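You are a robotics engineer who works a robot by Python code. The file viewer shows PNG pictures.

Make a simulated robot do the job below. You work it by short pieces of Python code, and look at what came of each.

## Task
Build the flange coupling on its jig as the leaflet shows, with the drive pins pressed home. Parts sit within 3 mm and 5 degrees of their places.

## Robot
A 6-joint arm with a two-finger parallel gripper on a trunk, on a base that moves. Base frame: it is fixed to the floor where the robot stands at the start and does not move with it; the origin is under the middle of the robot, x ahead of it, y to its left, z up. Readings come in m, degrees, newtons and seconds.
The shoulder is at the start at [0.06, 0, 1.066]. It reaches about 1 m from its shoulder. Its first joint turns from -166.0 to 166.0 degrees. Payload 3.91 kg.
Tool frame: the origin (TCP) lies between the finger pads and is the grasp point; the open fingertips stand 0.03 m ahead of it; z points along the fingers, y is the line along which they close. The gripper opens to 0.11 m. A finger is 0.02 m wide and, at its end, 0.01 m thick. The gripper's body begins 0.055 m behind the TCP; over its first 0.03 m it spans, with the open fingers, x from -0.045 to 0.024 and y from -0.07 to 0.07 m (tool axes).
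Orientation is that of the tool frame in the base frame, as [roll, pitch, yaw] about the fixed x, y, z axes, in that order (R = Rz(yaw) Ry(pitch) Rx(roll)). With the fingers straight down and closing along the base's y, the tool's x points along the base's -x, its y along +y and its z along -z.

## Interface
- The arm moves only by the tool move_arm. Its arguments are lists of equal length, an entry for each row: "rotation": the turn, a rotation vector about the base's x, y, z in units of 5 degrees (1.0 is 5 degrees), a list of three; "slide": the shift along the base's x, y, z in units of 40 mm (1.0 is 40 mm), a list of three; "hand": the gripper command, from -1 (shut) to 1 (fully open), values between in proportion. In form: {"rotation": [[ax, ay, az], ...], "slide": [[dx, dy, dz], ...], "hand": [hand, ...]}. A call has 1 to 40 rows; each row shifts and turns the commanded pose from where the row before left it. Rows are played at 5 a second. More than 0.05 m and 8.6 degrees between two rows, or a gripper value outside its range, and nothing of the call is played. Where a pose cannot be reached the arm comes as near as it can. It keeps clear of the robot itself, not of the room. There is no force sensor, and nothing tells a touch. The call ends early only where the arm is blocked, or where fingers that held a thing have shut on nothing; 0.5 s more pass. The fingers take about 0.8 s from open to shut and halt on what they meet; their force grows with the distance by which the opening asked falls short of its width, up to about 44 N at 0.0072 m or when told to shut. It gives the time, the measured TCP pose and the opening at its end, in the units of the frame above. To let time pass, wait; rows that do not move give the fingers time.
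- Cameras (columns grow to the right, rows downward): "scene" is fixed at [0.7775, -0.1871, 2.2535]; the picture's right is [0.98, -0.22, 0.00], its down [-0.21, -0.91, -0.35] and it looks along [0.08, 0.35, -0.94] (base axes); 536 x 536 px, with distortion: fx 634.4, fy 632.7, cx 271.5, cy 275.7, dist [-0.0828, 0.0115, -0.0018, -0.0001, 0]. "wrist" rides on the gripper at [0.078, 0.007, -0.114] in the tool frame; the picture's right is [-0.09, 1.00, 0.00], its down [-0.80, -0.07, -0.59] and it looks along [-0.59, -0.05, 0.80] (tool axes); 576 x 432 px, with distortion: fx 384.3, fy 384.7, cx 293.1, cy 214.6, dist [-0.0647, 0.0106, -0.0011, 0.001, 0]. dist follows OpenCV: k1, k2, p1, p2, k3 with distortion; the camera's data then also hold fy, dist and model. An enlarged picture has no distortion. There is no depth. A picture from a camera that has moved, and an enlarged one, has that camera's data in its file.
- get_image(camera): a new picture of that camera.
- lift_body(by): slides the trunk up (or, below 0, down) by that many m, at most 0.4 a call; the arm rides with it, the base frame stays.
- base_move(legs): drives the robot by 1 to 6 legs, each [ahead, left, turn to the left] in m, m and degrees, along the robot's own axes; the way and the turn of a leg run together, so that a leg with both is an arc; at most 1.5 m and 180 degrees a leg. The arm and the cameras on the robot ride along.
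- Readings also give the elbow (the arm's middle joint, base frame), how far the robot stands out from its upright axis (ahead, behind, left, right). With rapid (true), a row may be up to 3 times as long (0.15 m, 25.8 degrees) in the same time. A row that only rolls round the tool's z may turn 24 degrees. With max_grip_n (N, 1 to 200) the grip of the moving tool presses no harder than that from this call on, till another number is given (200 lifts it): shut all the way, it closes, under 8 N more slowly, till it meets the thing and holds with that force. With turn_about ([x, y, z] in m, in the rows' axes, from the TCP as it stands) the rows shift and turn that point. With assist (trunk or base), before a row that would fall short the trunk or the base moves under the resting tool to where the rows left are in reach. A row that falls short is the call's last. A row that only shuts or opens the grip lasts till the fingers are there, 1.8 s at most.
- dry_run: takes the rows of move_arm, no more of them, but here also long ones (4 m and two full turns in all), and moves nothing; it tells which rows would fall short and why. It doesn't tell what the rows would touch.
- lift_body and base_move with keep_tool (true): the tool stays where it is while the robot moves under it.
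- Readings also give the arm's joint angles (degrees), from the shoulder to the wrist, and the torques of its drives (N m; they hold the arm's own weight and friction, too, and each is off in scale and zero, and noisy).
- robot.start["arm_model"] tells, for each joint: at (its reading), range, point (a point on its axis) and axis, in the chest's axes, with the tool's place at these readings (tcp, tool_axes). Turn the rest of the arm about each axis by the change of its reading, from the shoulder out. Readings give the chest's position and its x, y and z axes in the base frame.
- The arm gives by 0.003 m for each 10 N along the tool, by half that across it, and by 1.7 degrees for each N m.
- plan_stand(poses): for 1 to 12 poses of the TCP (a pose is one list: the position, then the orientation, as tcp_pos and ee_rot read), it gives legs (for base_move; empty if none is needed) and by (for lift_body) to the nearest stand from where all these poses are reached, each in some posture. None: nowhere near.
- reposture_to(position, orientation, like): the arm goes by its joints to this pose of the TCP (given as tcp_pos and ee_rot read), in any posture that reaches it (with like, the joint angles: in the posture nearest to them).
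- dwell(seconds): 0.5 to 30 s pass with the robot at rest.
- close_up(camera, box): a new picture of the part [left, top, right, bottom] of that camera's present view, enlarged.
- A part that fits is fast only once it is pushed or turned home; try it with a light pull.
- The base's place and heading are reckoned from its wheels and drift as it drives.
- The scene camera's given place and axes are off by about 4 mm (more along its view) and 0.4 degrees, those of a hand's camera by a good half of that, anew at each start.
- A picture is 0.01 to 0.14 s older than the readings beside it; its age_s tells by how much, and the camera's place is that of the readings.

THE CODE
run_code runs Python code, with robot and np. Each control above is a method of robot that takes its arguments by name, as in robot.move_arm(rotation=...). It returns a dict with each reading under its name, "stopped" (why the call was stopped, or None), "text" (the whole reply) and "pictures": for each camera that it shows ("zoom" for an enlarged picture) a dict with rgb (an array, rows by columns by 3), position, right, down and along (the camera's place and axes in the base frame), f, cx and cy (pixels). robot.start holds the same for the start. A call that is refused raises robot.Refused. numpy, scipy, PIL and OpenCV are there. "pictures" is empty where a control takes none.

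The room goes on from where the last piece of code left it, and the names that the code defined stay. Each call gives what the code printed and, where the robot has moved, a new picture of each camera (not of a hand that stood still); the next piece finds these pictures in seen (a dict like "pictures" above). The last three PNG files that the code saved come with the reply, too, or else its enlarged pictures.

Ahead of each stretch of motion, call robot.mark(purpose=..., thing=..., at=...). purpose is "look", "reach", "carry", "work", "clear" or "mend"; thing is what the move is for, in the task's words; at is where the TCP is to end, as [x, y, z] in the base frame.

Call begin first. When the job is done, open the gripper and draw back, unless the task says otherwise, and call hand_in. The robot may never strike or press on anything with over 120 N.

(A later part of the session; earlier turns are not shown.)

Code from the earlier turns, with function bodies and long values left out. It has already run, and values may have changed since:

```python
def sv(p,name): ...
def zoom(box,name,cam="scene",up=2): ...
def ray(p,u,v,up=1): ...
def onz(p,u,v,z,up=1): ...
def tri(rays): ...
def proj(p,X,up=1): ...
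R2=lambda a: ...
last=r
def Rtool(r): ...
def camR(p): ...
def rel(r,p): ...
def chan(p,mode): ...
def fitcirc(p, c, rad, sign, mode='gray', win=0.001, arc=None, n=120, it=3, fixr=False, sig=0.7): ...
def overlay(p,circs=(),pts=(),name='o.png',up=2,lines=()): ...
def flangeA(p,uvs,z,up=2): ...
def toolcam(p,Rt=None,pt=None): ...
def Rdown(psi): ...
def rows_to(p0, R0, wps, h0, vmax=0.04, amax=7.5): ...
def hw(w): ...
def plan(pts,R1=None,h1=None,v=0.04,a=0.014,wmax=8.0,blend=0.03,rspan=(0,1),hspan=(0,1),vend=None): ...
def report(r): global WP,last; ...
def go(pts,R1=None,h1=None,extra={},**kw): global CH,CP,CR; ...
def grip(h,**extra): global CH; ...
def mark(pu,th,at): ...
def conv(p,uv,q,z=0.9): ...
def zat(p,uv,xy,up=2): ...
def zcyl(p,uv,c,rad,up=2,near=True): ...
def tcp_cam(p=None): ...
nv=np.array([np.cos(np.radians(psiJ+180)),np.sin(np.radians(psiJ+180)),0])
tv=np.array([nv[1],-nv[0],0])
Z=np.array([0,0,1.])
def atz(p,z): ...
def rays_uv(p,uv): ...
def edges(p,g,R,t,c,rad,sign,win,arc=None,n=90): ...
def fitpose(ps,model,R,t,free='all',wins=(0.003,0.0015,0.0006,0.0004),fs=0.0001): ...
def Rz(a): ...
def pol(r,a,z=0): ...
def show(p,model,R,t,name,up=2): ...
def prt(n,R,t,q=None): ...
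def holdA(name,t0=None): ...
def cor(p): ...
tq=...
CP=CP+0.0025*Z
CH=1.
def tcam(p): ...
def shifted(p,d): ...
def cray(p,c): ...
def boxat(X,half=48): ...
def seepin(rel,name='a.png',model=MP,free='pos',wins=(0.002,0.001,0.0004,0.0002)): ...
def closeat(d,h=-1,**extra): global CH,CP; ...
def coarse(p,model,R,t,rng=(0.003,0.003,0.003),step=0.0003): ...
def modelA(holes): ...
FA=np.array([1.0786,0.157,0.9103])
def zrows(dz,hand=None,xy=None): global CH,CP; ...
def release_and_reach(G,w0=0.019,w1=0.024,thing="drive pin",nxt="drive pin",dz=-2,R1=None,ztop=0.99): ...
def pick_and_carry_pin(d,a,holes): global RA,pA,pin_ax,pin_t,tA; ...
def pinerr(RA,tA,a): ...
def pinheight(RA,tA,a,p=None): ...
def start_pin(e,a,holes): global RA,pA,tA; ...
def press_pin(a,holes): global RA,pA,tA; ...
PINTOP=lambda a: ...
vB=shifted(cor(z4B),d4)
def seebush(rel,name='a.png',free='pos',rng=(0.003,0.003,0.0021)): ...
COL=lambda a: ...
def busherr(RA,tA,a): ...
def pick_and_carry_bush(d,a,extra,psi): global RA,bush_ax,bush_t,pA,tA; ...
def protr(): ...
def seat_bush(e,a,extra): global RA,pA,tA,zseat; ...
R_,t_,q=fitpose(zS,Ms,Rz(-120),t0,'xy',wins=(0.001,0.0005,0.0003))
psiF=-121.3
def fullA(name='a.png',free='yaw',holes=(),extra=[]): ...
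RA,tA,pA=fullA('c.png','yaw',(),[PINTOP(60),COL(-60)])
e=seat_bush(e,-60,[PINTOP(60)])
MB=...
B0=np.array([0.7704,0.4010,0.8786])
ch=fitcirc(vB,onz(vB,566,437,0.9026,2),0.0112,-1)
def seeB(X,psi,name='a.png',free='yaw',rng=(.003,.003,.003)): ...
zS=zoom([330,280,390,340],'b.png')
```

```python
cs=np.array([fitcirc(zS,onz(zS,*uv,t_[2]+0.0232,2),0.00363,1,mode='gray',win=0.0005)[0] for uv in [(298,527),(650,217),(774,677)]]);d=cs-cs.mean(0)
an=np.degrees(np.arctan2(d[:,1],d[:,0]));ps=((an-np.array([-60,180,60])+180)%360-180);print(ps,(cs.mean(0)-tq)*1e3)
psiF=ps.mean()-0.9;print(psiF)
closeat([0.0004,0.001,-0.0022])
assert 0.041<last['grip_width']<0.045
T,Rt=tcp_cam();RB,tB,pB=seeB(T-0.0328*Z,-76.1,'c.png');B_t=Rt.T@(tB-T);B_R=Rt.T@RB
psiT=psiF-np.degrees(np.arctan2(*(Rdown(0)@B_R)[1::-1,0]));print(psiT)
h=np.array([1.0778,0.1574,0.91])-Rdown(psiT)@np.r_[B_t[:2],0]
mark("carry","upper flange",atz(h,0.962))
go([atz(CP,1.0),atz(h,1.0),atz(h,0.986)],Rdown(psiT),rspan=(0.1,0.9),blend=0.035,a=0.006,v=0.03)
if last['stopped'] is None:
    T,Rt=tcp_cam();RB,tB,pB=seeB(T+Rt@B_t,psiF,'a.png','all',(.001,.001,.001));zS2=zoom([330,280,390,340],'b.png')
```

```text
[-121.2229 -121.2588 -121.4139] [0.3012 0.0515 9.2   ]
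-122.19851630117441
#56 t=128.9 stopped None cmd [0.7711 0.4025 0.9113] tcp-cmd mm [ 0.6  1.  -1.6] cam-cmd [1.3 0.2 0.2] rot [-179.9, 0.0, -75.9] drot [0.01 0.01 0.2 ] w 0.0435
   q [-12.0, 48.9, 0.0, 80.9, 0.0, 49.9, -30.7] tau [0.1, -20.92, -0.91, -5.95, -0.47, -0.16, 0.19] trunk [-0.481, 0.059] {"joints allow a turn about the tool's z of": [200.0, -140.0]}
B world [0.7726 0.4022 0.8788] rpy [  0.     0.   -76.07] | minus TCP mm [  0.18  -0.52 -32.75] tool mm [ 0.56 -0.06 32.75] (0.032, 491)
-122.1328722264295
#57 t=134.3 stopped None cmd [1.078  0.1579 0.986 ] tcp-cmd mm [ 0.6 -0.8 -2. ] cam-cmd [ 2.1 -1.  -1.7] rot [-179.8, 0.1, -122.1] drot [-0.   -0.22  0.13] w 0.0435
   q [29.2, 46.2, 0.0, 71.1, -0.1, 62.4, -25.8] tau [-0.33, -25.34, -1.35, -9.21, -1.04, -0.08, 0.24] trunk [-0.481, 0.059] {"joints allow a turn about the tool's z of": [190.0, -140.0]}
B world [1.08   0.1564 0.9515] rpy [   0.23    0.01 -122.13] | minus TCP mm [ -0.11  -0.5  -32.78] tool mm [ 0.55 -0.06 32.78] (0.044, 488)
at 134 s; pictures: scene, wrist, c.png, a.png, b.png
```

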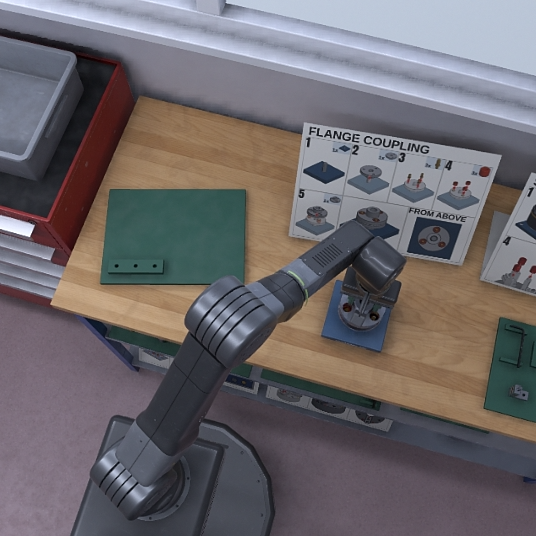

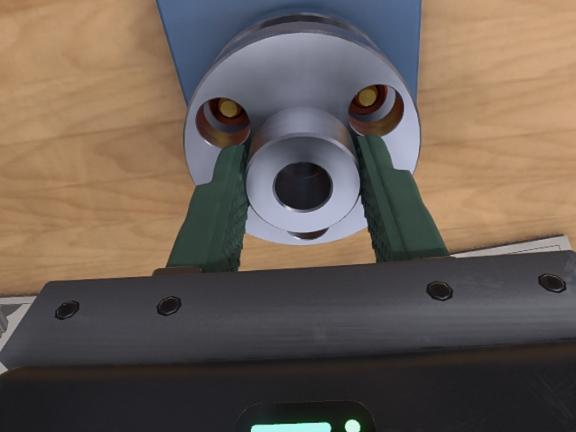

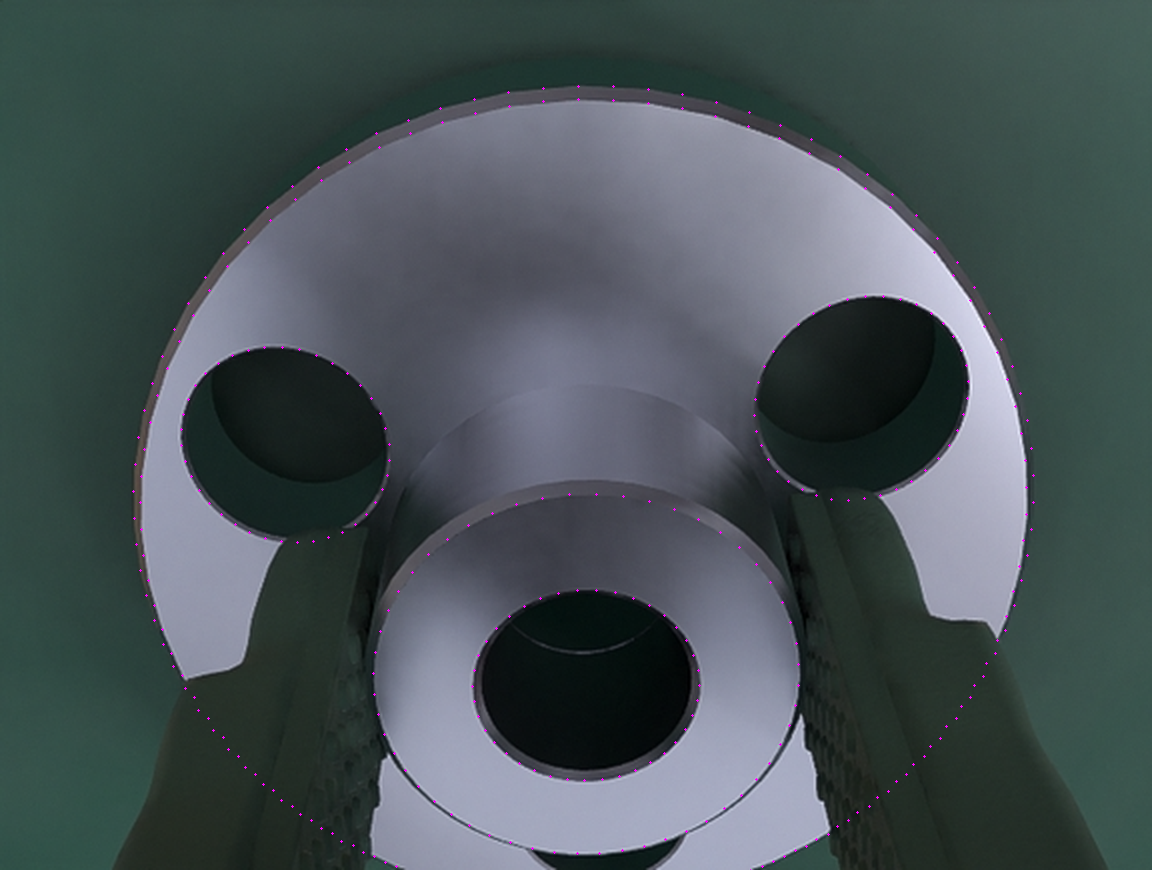

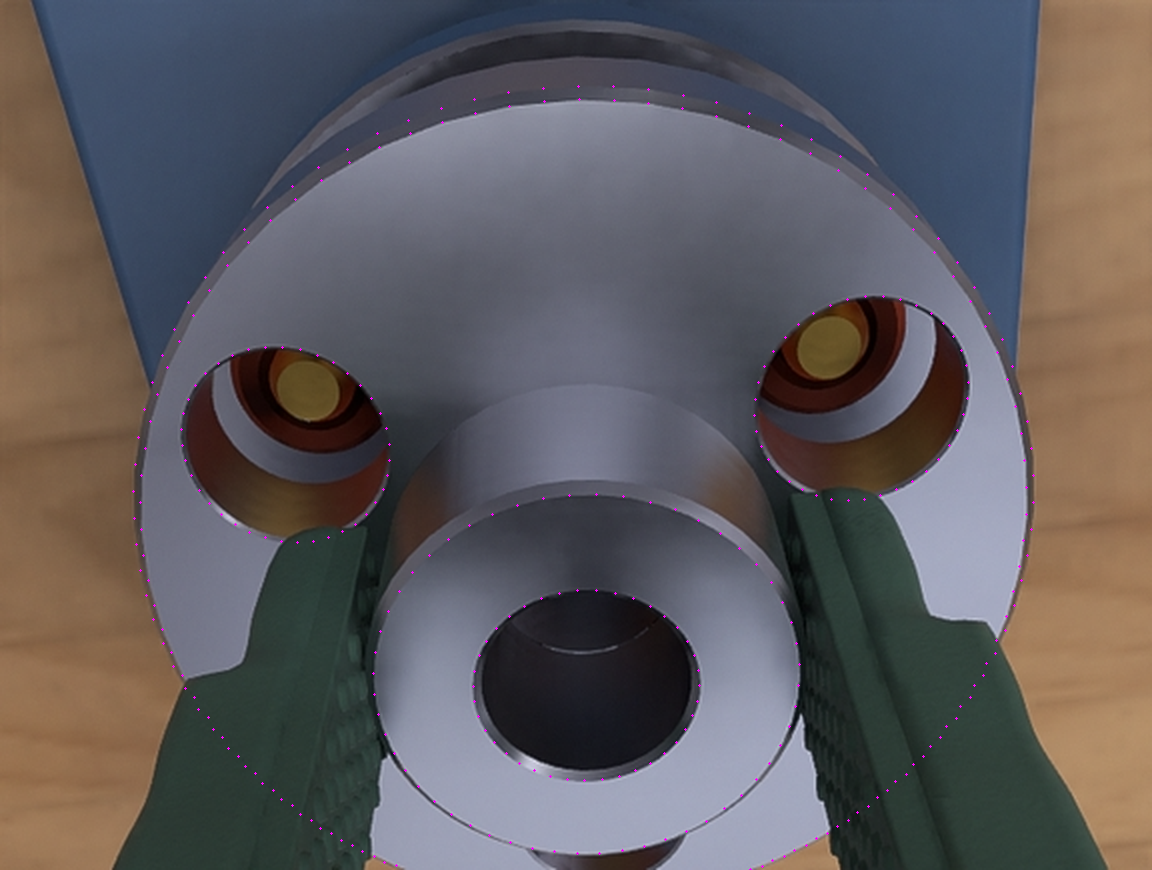

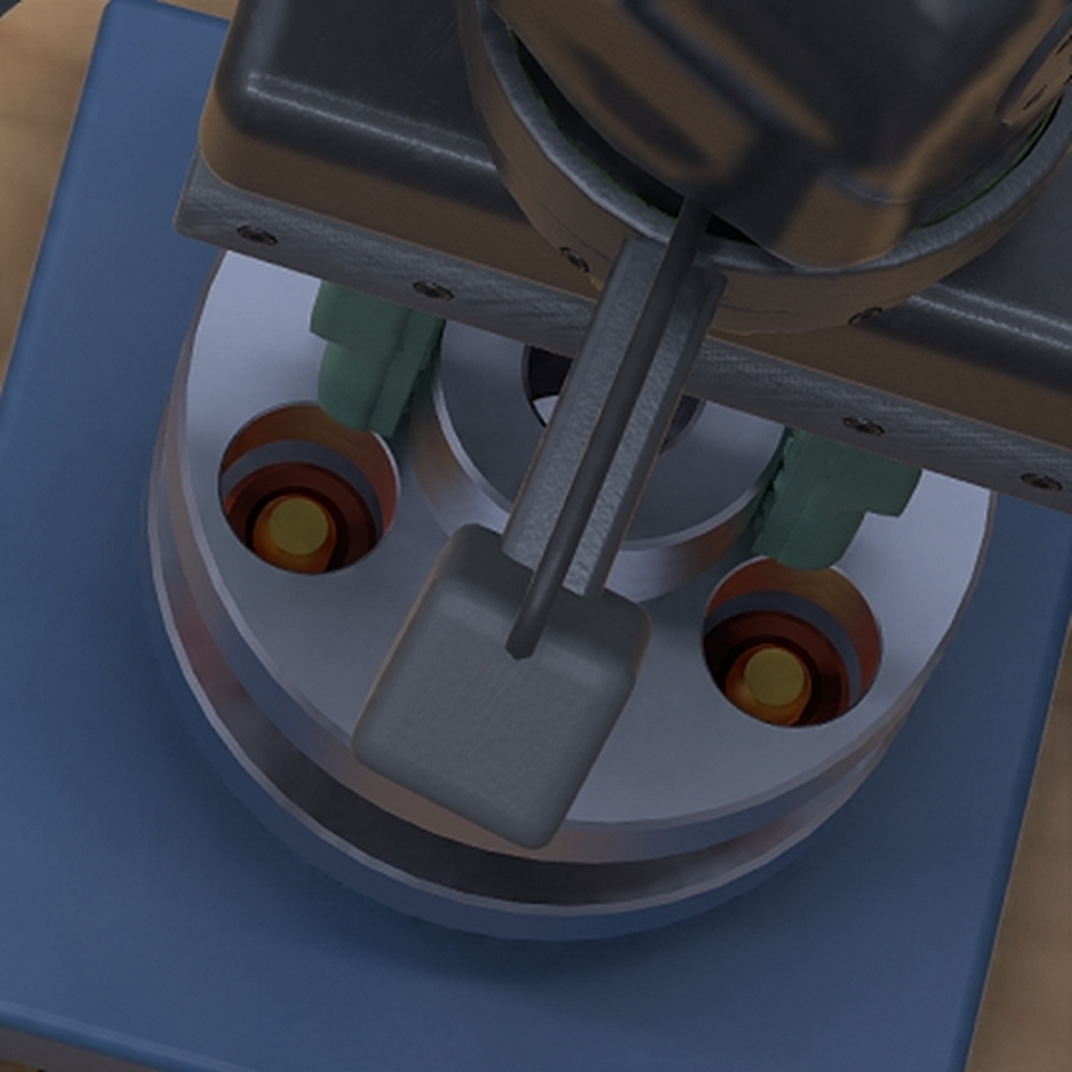

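```python
print('pin spacing',np.linalg.norm(cs[0]-cs[2]),np.linalg.norm(cs[0]-cs[1]),np.linalg.norm(cs[1]-cs[2]))
MA2=[dict(c=[0,0,0],r=0.049,s=0,n=60,arc=(-38,38)),dict(c=[0,0,-0.001],r=0.04997,s=0,n=60,arc=(-42,42)),PINTOP(60),PINTOP(-60)]
def AB(name='c.png',M=MA2):
    p=zoom([190,0,410,165],name,'wrist');t=coarse(cor(p),M,Rz(psiF),FA)
    R,t,q=fitpose(cor(p),M,Rz(psiF),t,'yaw',wins=(0.0005,0.0004,0.0003));prt('A',R,t,q);show(cor(p),M,R,t,name)
    T,Rt=tcp_cam();b=T+Rt@(B_t+B_R@np.array([0,0,-0.016]));e=t+0.0192*Z-b;dy=np.degrees(np.arctan2(*((Rt@B_R).T@R)[1::-1,0]))
    print('bush tops - disc bottom mm',np.round(e*1e3,2),'dyaw',round(dy,2));return e,dy
e,dy=AB()
for dz in (0.0192,):
    hs=np.array([fitcirc(zS2,onz(zS2,*uv,cs[0][2]+dz,2),0.011,-1,mode='b',win=0.0006)[0] for uv in [(309,487),(793,639)]]);print((cs[[0,2]]-hs)*1e3)
```

```text
pin spacing 0.06044836787675664 0.060586714482034155 0.06065958664482701
A world [1.0809 0.157  0.9096] rpy [   0.      0.   -122.02] | minus TCP mm [  0.78   0.09 -74.65] tool mm [-0.34 -0.36 74.65] (0.044, 149)
bush tops - disc bottom mm [ 0.83  0.6  -6.7 ] dyaw 0.05
[[  1.4189   1.0756 -19.2   ]
 [  1.2152   1.2765 -19.2   ]]
at 134 s; pictures: c.png
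```

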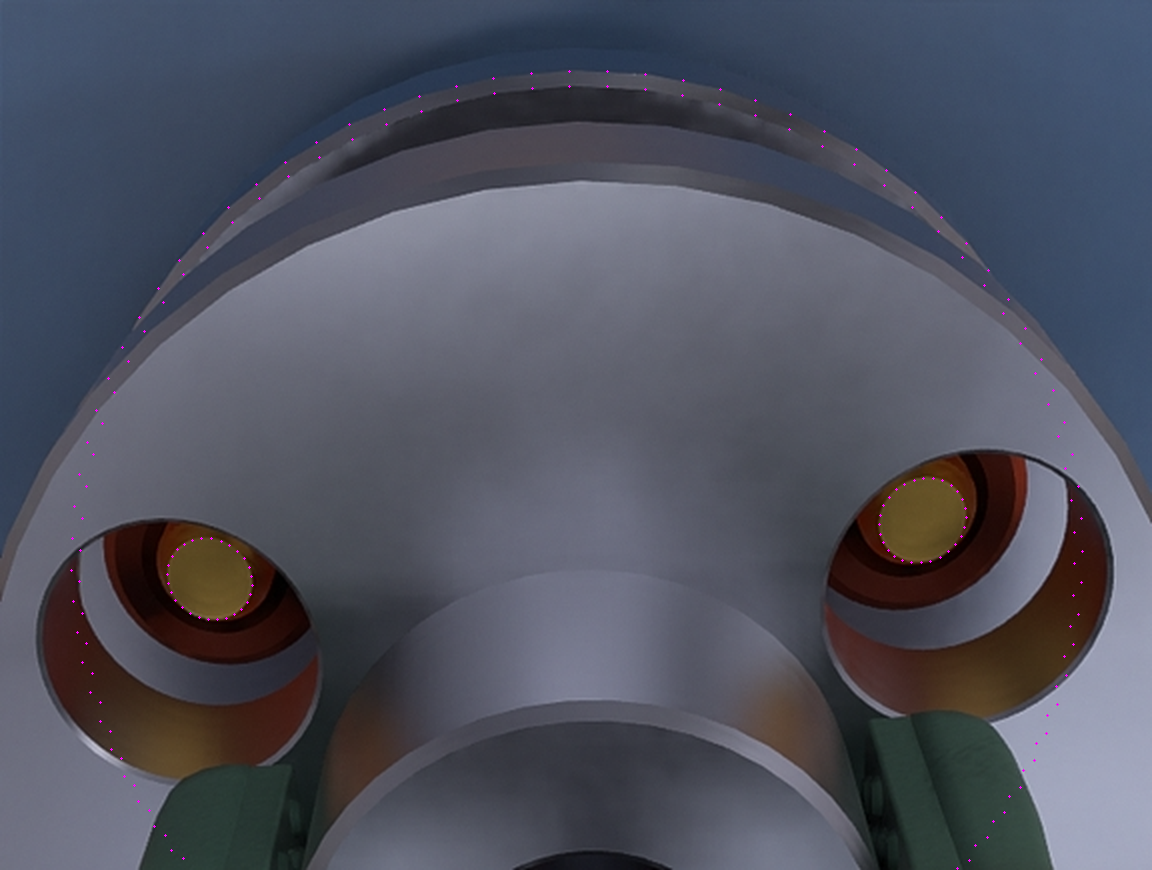

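```python
zseat=CP[2]+e[2]-0.0162;print(zseat)
q=CP+[0.00095,0.00075,-0.003]
go([q,atz(q,CP[2]+e[2]-0.007)],blend=0.002,a=0.003,v=0.003)
e,dy=AB()
T,Rt=tcp_cam();RB,tB,pB=seeB(T+Rt@B_t,psiF,'a.png','all',(.001,.001,.001))
```

```text
0.9631038074795053
#58 t=135.8 stopped None cmd [1.079  0.1587 0.9723] tcp-cmd mm [-0.7 -0.9 -1.8] cam-cmd [ 0.1  0.  -0.6] rot [-179.9, 0.1, -122.1] drot [-0.02  0.01  0.08] w 0.0435
   q [29.2, 47.4, 0.0, 71.3, -0.1, 61.0, -25.8] tau [0.85, -24.51, -0.86, -9.46, -1.05, -0.24, 0.12] trunk [-0.481, 0.059] {"joints allow a turn about the tool's z of": [190.0, -140.0]}
A world [1.0785 0.158  0.9103] rpy [   0.      0.   -122.09] | minus TCP mm [ -0.65  -0.67 -61.37] tool mm [ 0.89  0.2  61.37] (0.046, 155)
bush tops - disc bottom mm [-0.4  -0.14  6.58] dyaw 0.02
B world [1.0789 0.1581 0.9389] rpy [   0.05   -0.14 -122.15] | minus TCP mm [ -0.26  -0.52 -32.78] tool mm [ 0.56 -0.06 32.78] (0.042, 487)
at 136 s; pictures: scene, wrist, c.png, a.png
```

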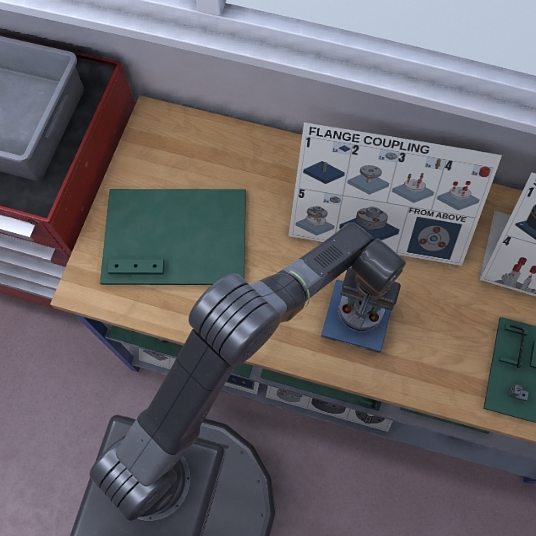

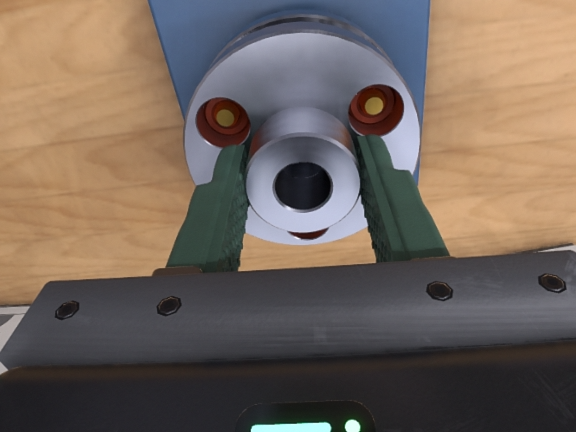

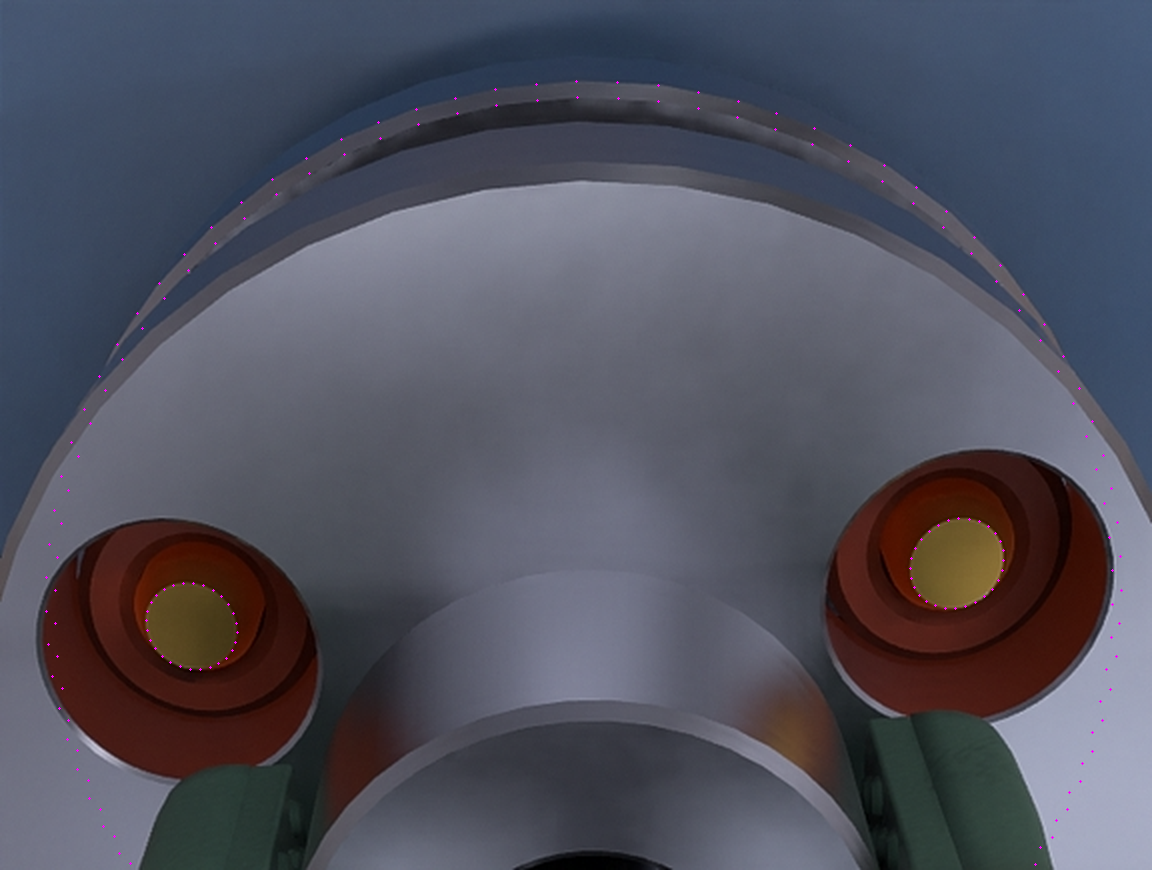

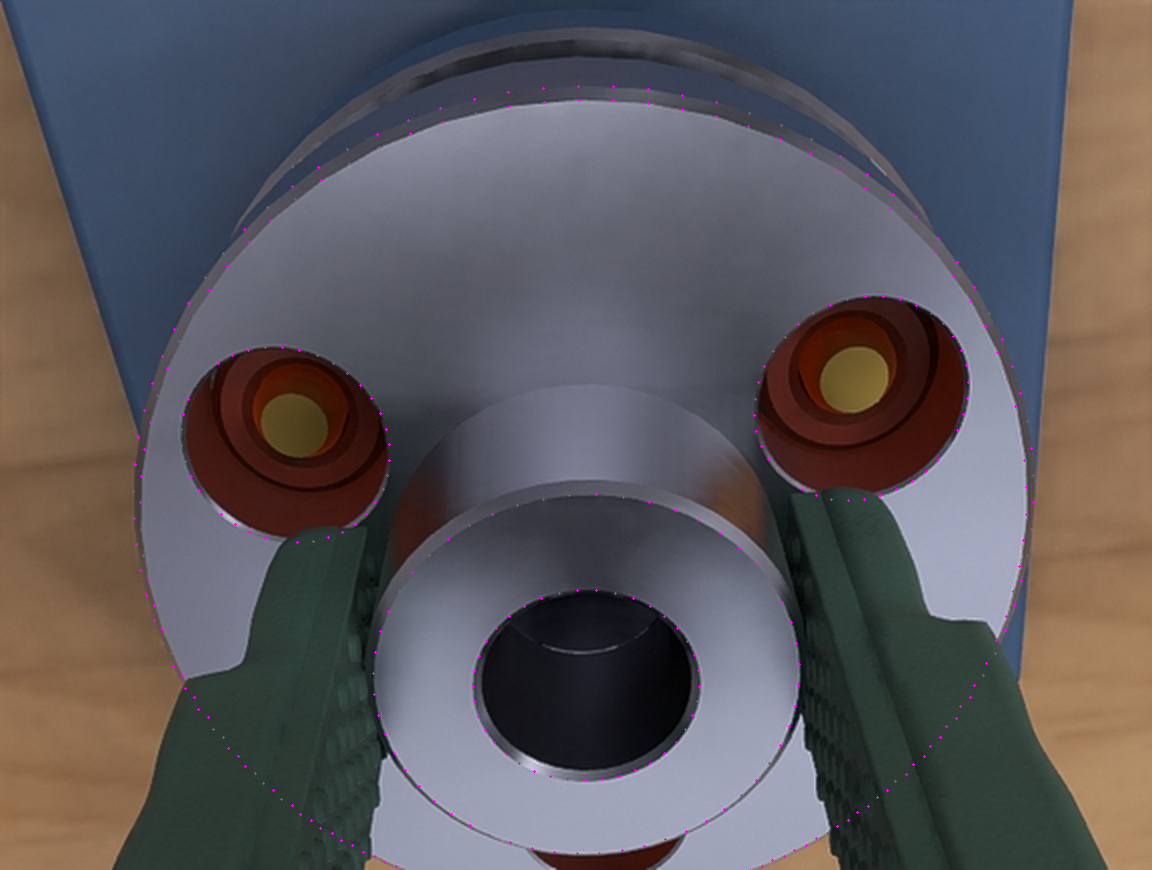

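```python
go([CP+[-0.0003,-0.0002,-0.0118]],Rdown(psiT+2.1),a=0.003,v=0.003)
psiF=-120.8
e,dy=AB()
T,Rt=tcp_cam();RB,tB,pB=seeB(T+Rt@B_t,-120.1,'a.png','all',(.001,.001,.001))
```

```text
#59 t=137.1 stopped None cmd [1.0787 0.1585 0.9605] tcp-cmd mm [0.2 0.8 1.6] cam-cmd [ 0.3 -0.3  1.6] rot [-179.9, 0.1, -120.3] drot [ 0.06 -0.12 -0.17] w 0.0435
   q [29.2, 48.3, 0.0, 71.6, 0.0, 59.9, -27.6] tau [-0.7, -20.61, -1.28, -7.85, -0.48, -0.64, 0.24] trunk [-0.481, 0.059] {"joints allow a turn about the tool's z of": [200.0, -140.0]}
A world [1.0788 0.1576 0.9106] rpy [   0.      0.   -121.41] | minus TCP mm [ -0.2   -0.65 -51.59] tool mm [ 0.76 -0.08 51.6 ] (0.063, 105)
bush tops - disc bottom mm [-0.07 -0.18 16.36] dyaw -1.14
B world [1.0789 0.1577 0.9294] rpy [   0.12   -0.02 -120.39] | minus TCP mm [ -0.16  -0.47 -32.8 ] tool mm [ 0.55 -0.06 32.8 ] (0.038, 479)
at 137 s; pictures: scene, wrist, c.png, a.png
```

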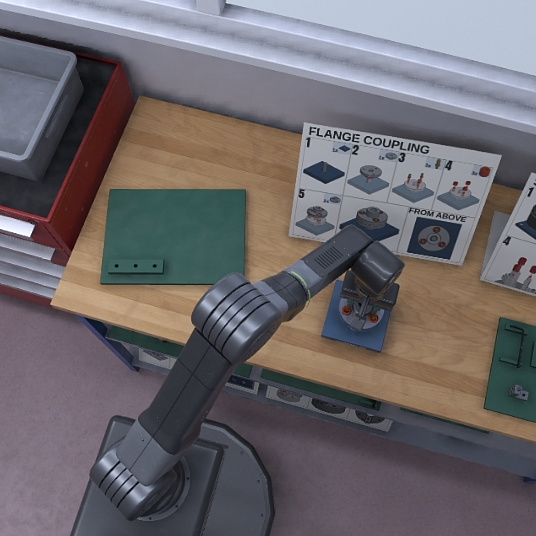

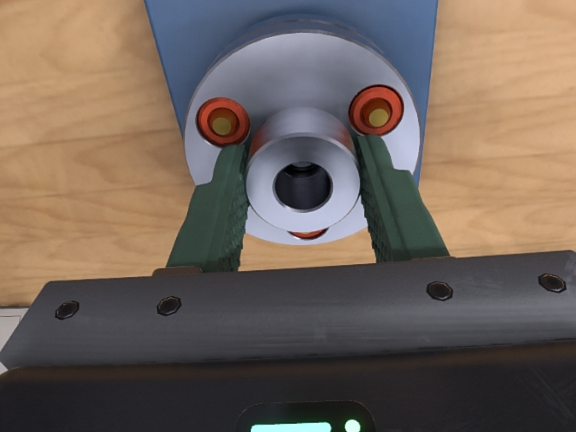

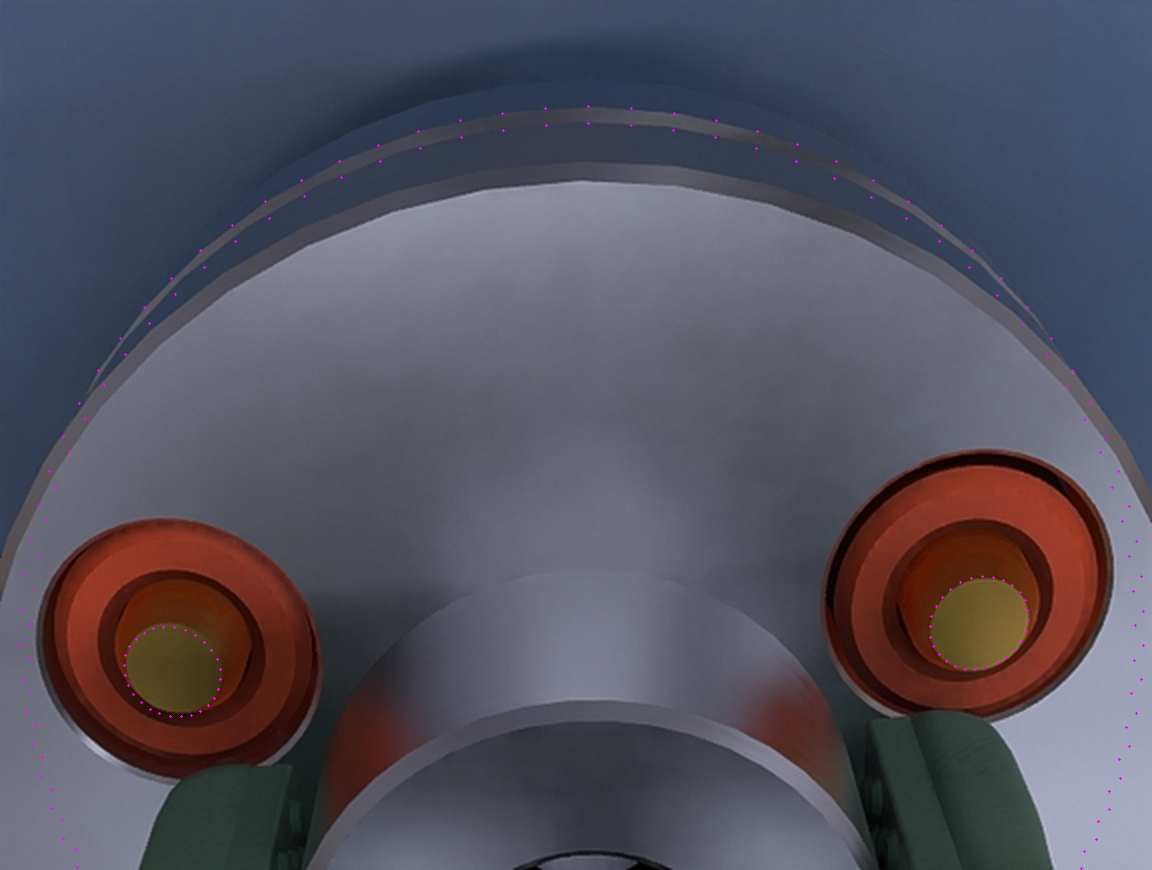

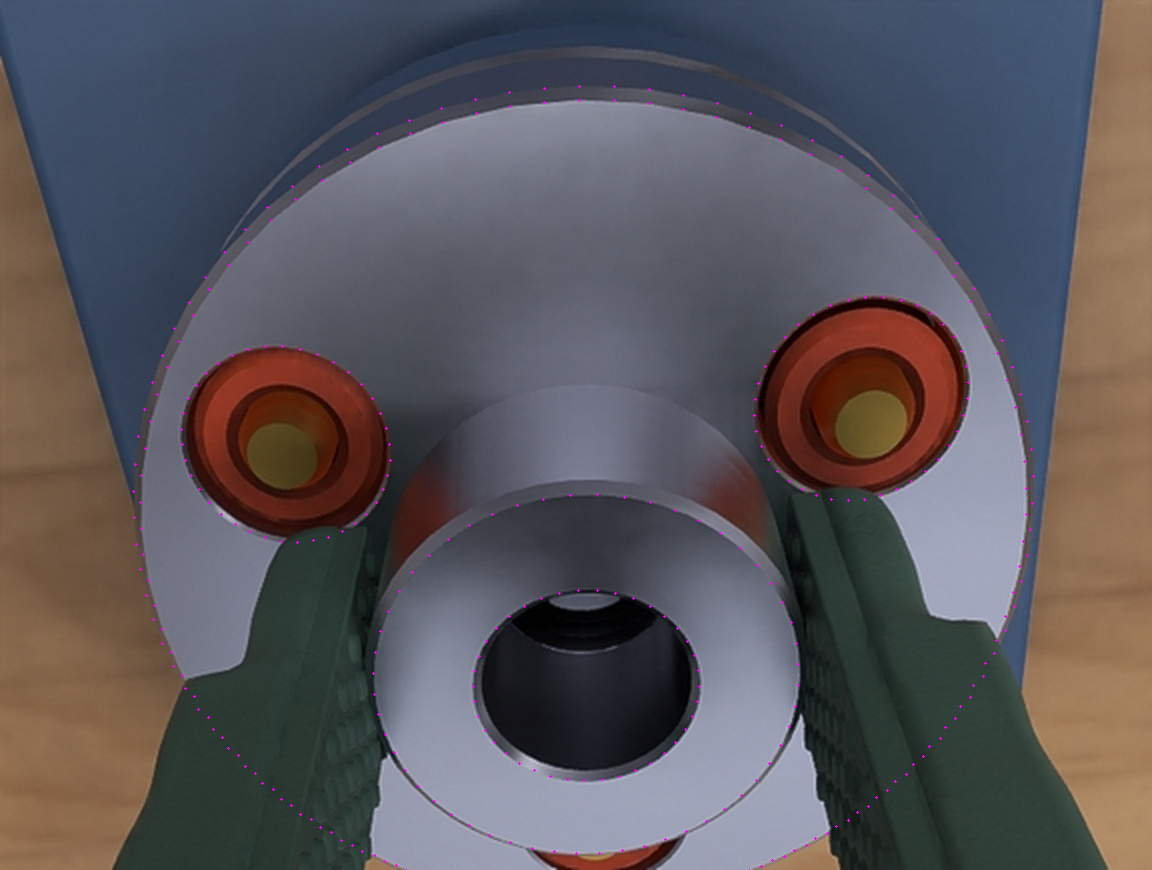

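```python
endp=atz(CP-0.11*nv-0.05*tv,1.10)
mark("clear","upper flange",endp)
zrows([1.8,0],[CH,hw(0.056)])
assert last['grip_width']>0.052
go([atz(CP,1.03),endp],h1=1,hspan=(0.2,0.8),blend=0.03,a=0.008)
zF=zoom([315,262,404,351],'a.png');zFW=zoom(boxat(FA+0.02*Z,95),'b.png','wrist')
```

```text
#60 t=138.1 stopped None cmd [1.0787 0.1585 0.9623] tcp-cmd mm [ 0.1  0.3 -1.8] cam-cmd [-0.7 -0.4 -0.9] rot [-179.9, 0.0, -120.1] drot [-0.    0.02 -0.16] w 0.0554
   q [29.2, 48.4, 0.0, 71.5, 0.0, 59.9, -27.6] tau [0.24, -23.58, -1.2, -7.46, -0.74, -0.16, 0.15] trunk [-0.481, 0.059] {"joints allow a turn about the tool's z of": [200.0, -140.0]}
#61 t=140.5 stopped None cmd [0.982  0.0861 1.1   ] tcp-cmd mm [ 0.3  0.8 -1.4] cam-cmd [-0.3 -0.  -0.5] rot [180.0, 0.1, -119.8] drot [ 0.14 -0.1   0.15] w 0.1099
   q [30.3, 25.0, 0.0, 85.4, 0.1, 69.4, -29.2] tau [-0.01, -15.11, -0.79, -8.89, -0.87, -0.03, 0.21] trunk [-0.481, 0.059] {"joints allow a turn about the tool's z of": [200.0, -140.0]}
at 141 s; pictures: scene, wrist, a.png, b.png
```

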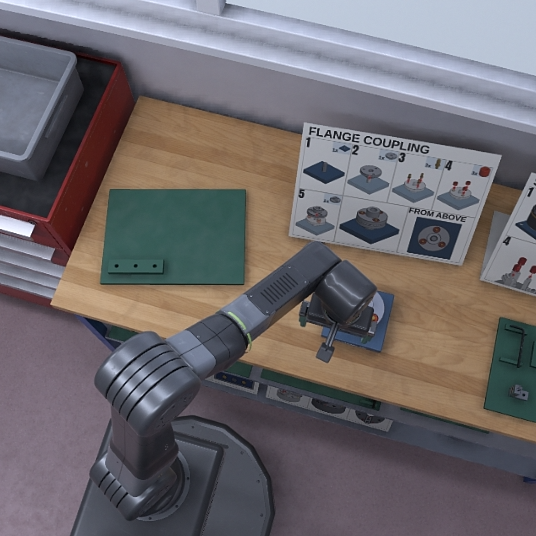

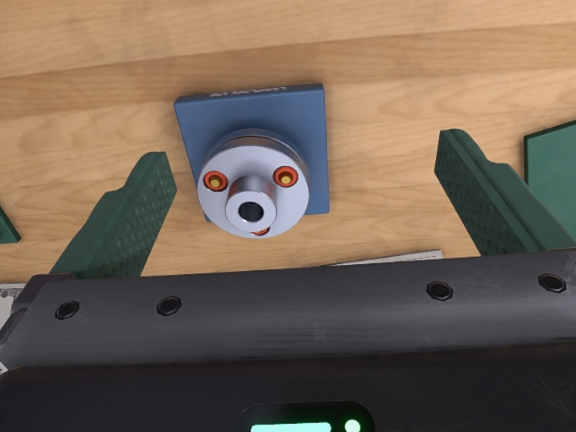

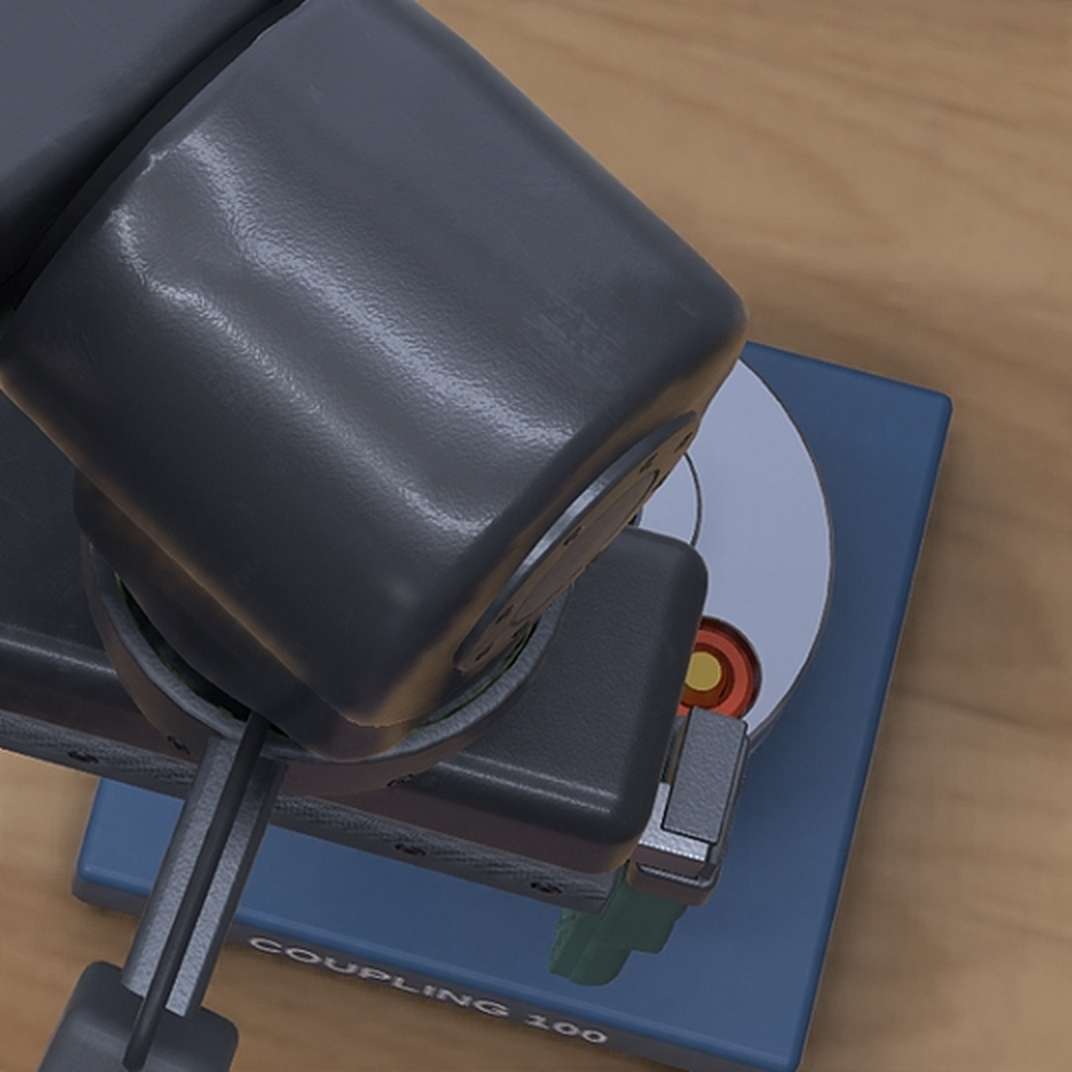

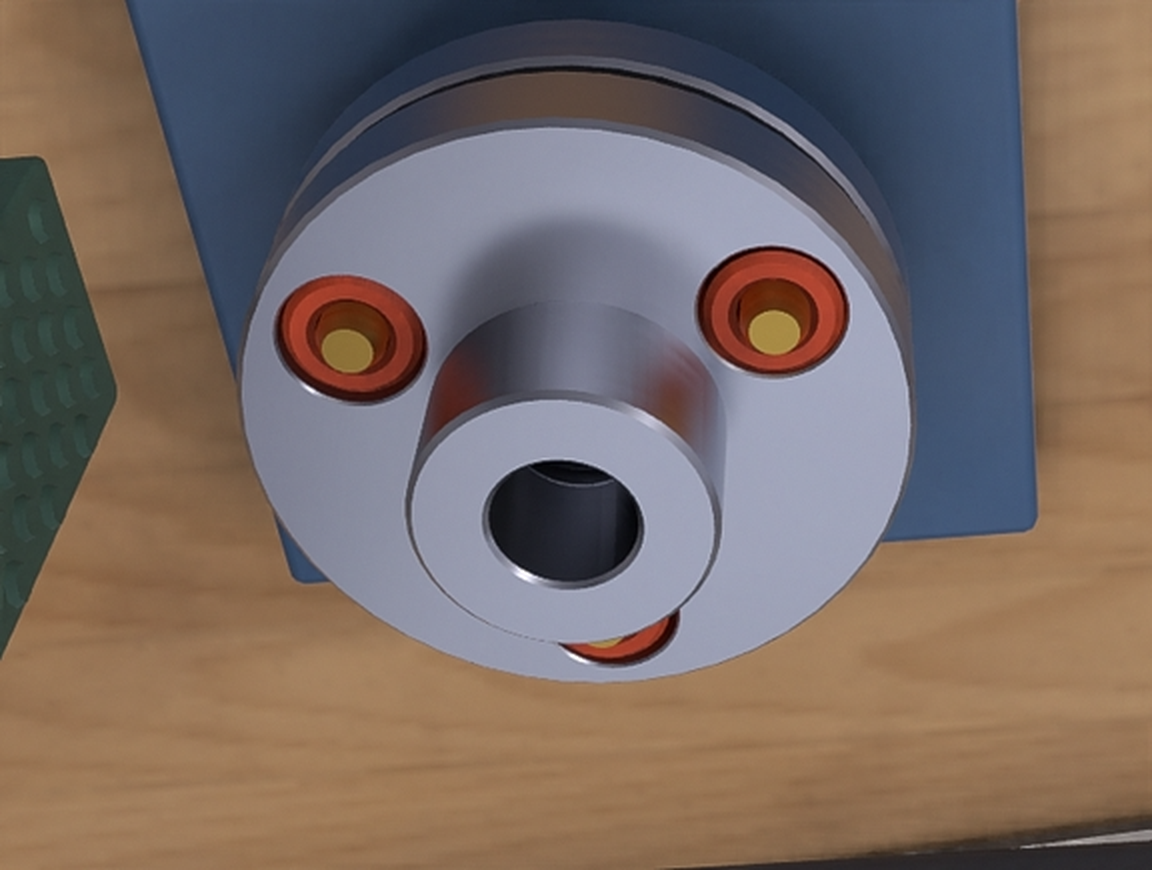

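```python
p=cor(zFW);t=coarse(p,MB,Rz(-120.4),FA+0.019*Z)
RB,tB,q=fitpose(p,MB,Rz(-120.4),t,'all',wins=(0.0005,0.0004,0.0003));prt('B',RB,tB,q)
print('A rim below B top mm',(zcyl(p,(575,56),tB,0.05)-tB)[2]*1e3+1)
for a in (60,-60):
    b=tB+RB@pol(0.035,a);c=fitcirc(p,b+0.004*Z,0.00363,1,mode='gray',win=0.001);c2=fitcirc(p,b,0.0064,-1,mode='r',win=0.0008)
    print(a,'pin',(c[0]-b)*1e3,'bush',(c2[0]-b)*1e3)
```

```text
B world [1.0787 0.1562 0.929 ] rpy [   0.11   -0.06 -120.4 ] | minus TCP mm [  97.12   70.22 -170.52] tool mm [-108.73  -49.19  170.86] (0.034, 561)
A rim below B top mm -18.876512693105532
60 pin [-0.7321 -0.5641  4.    ] bush [-0.4612 -0.3982  0.    ]
-60 pin [0.0541 0.8333 4.    ] bush [0.1658 0.6066 0.    ]
at 141 s; pictures: none, as the robot has not moved
```

Request:
hand_in()

```text
Handed in.
```

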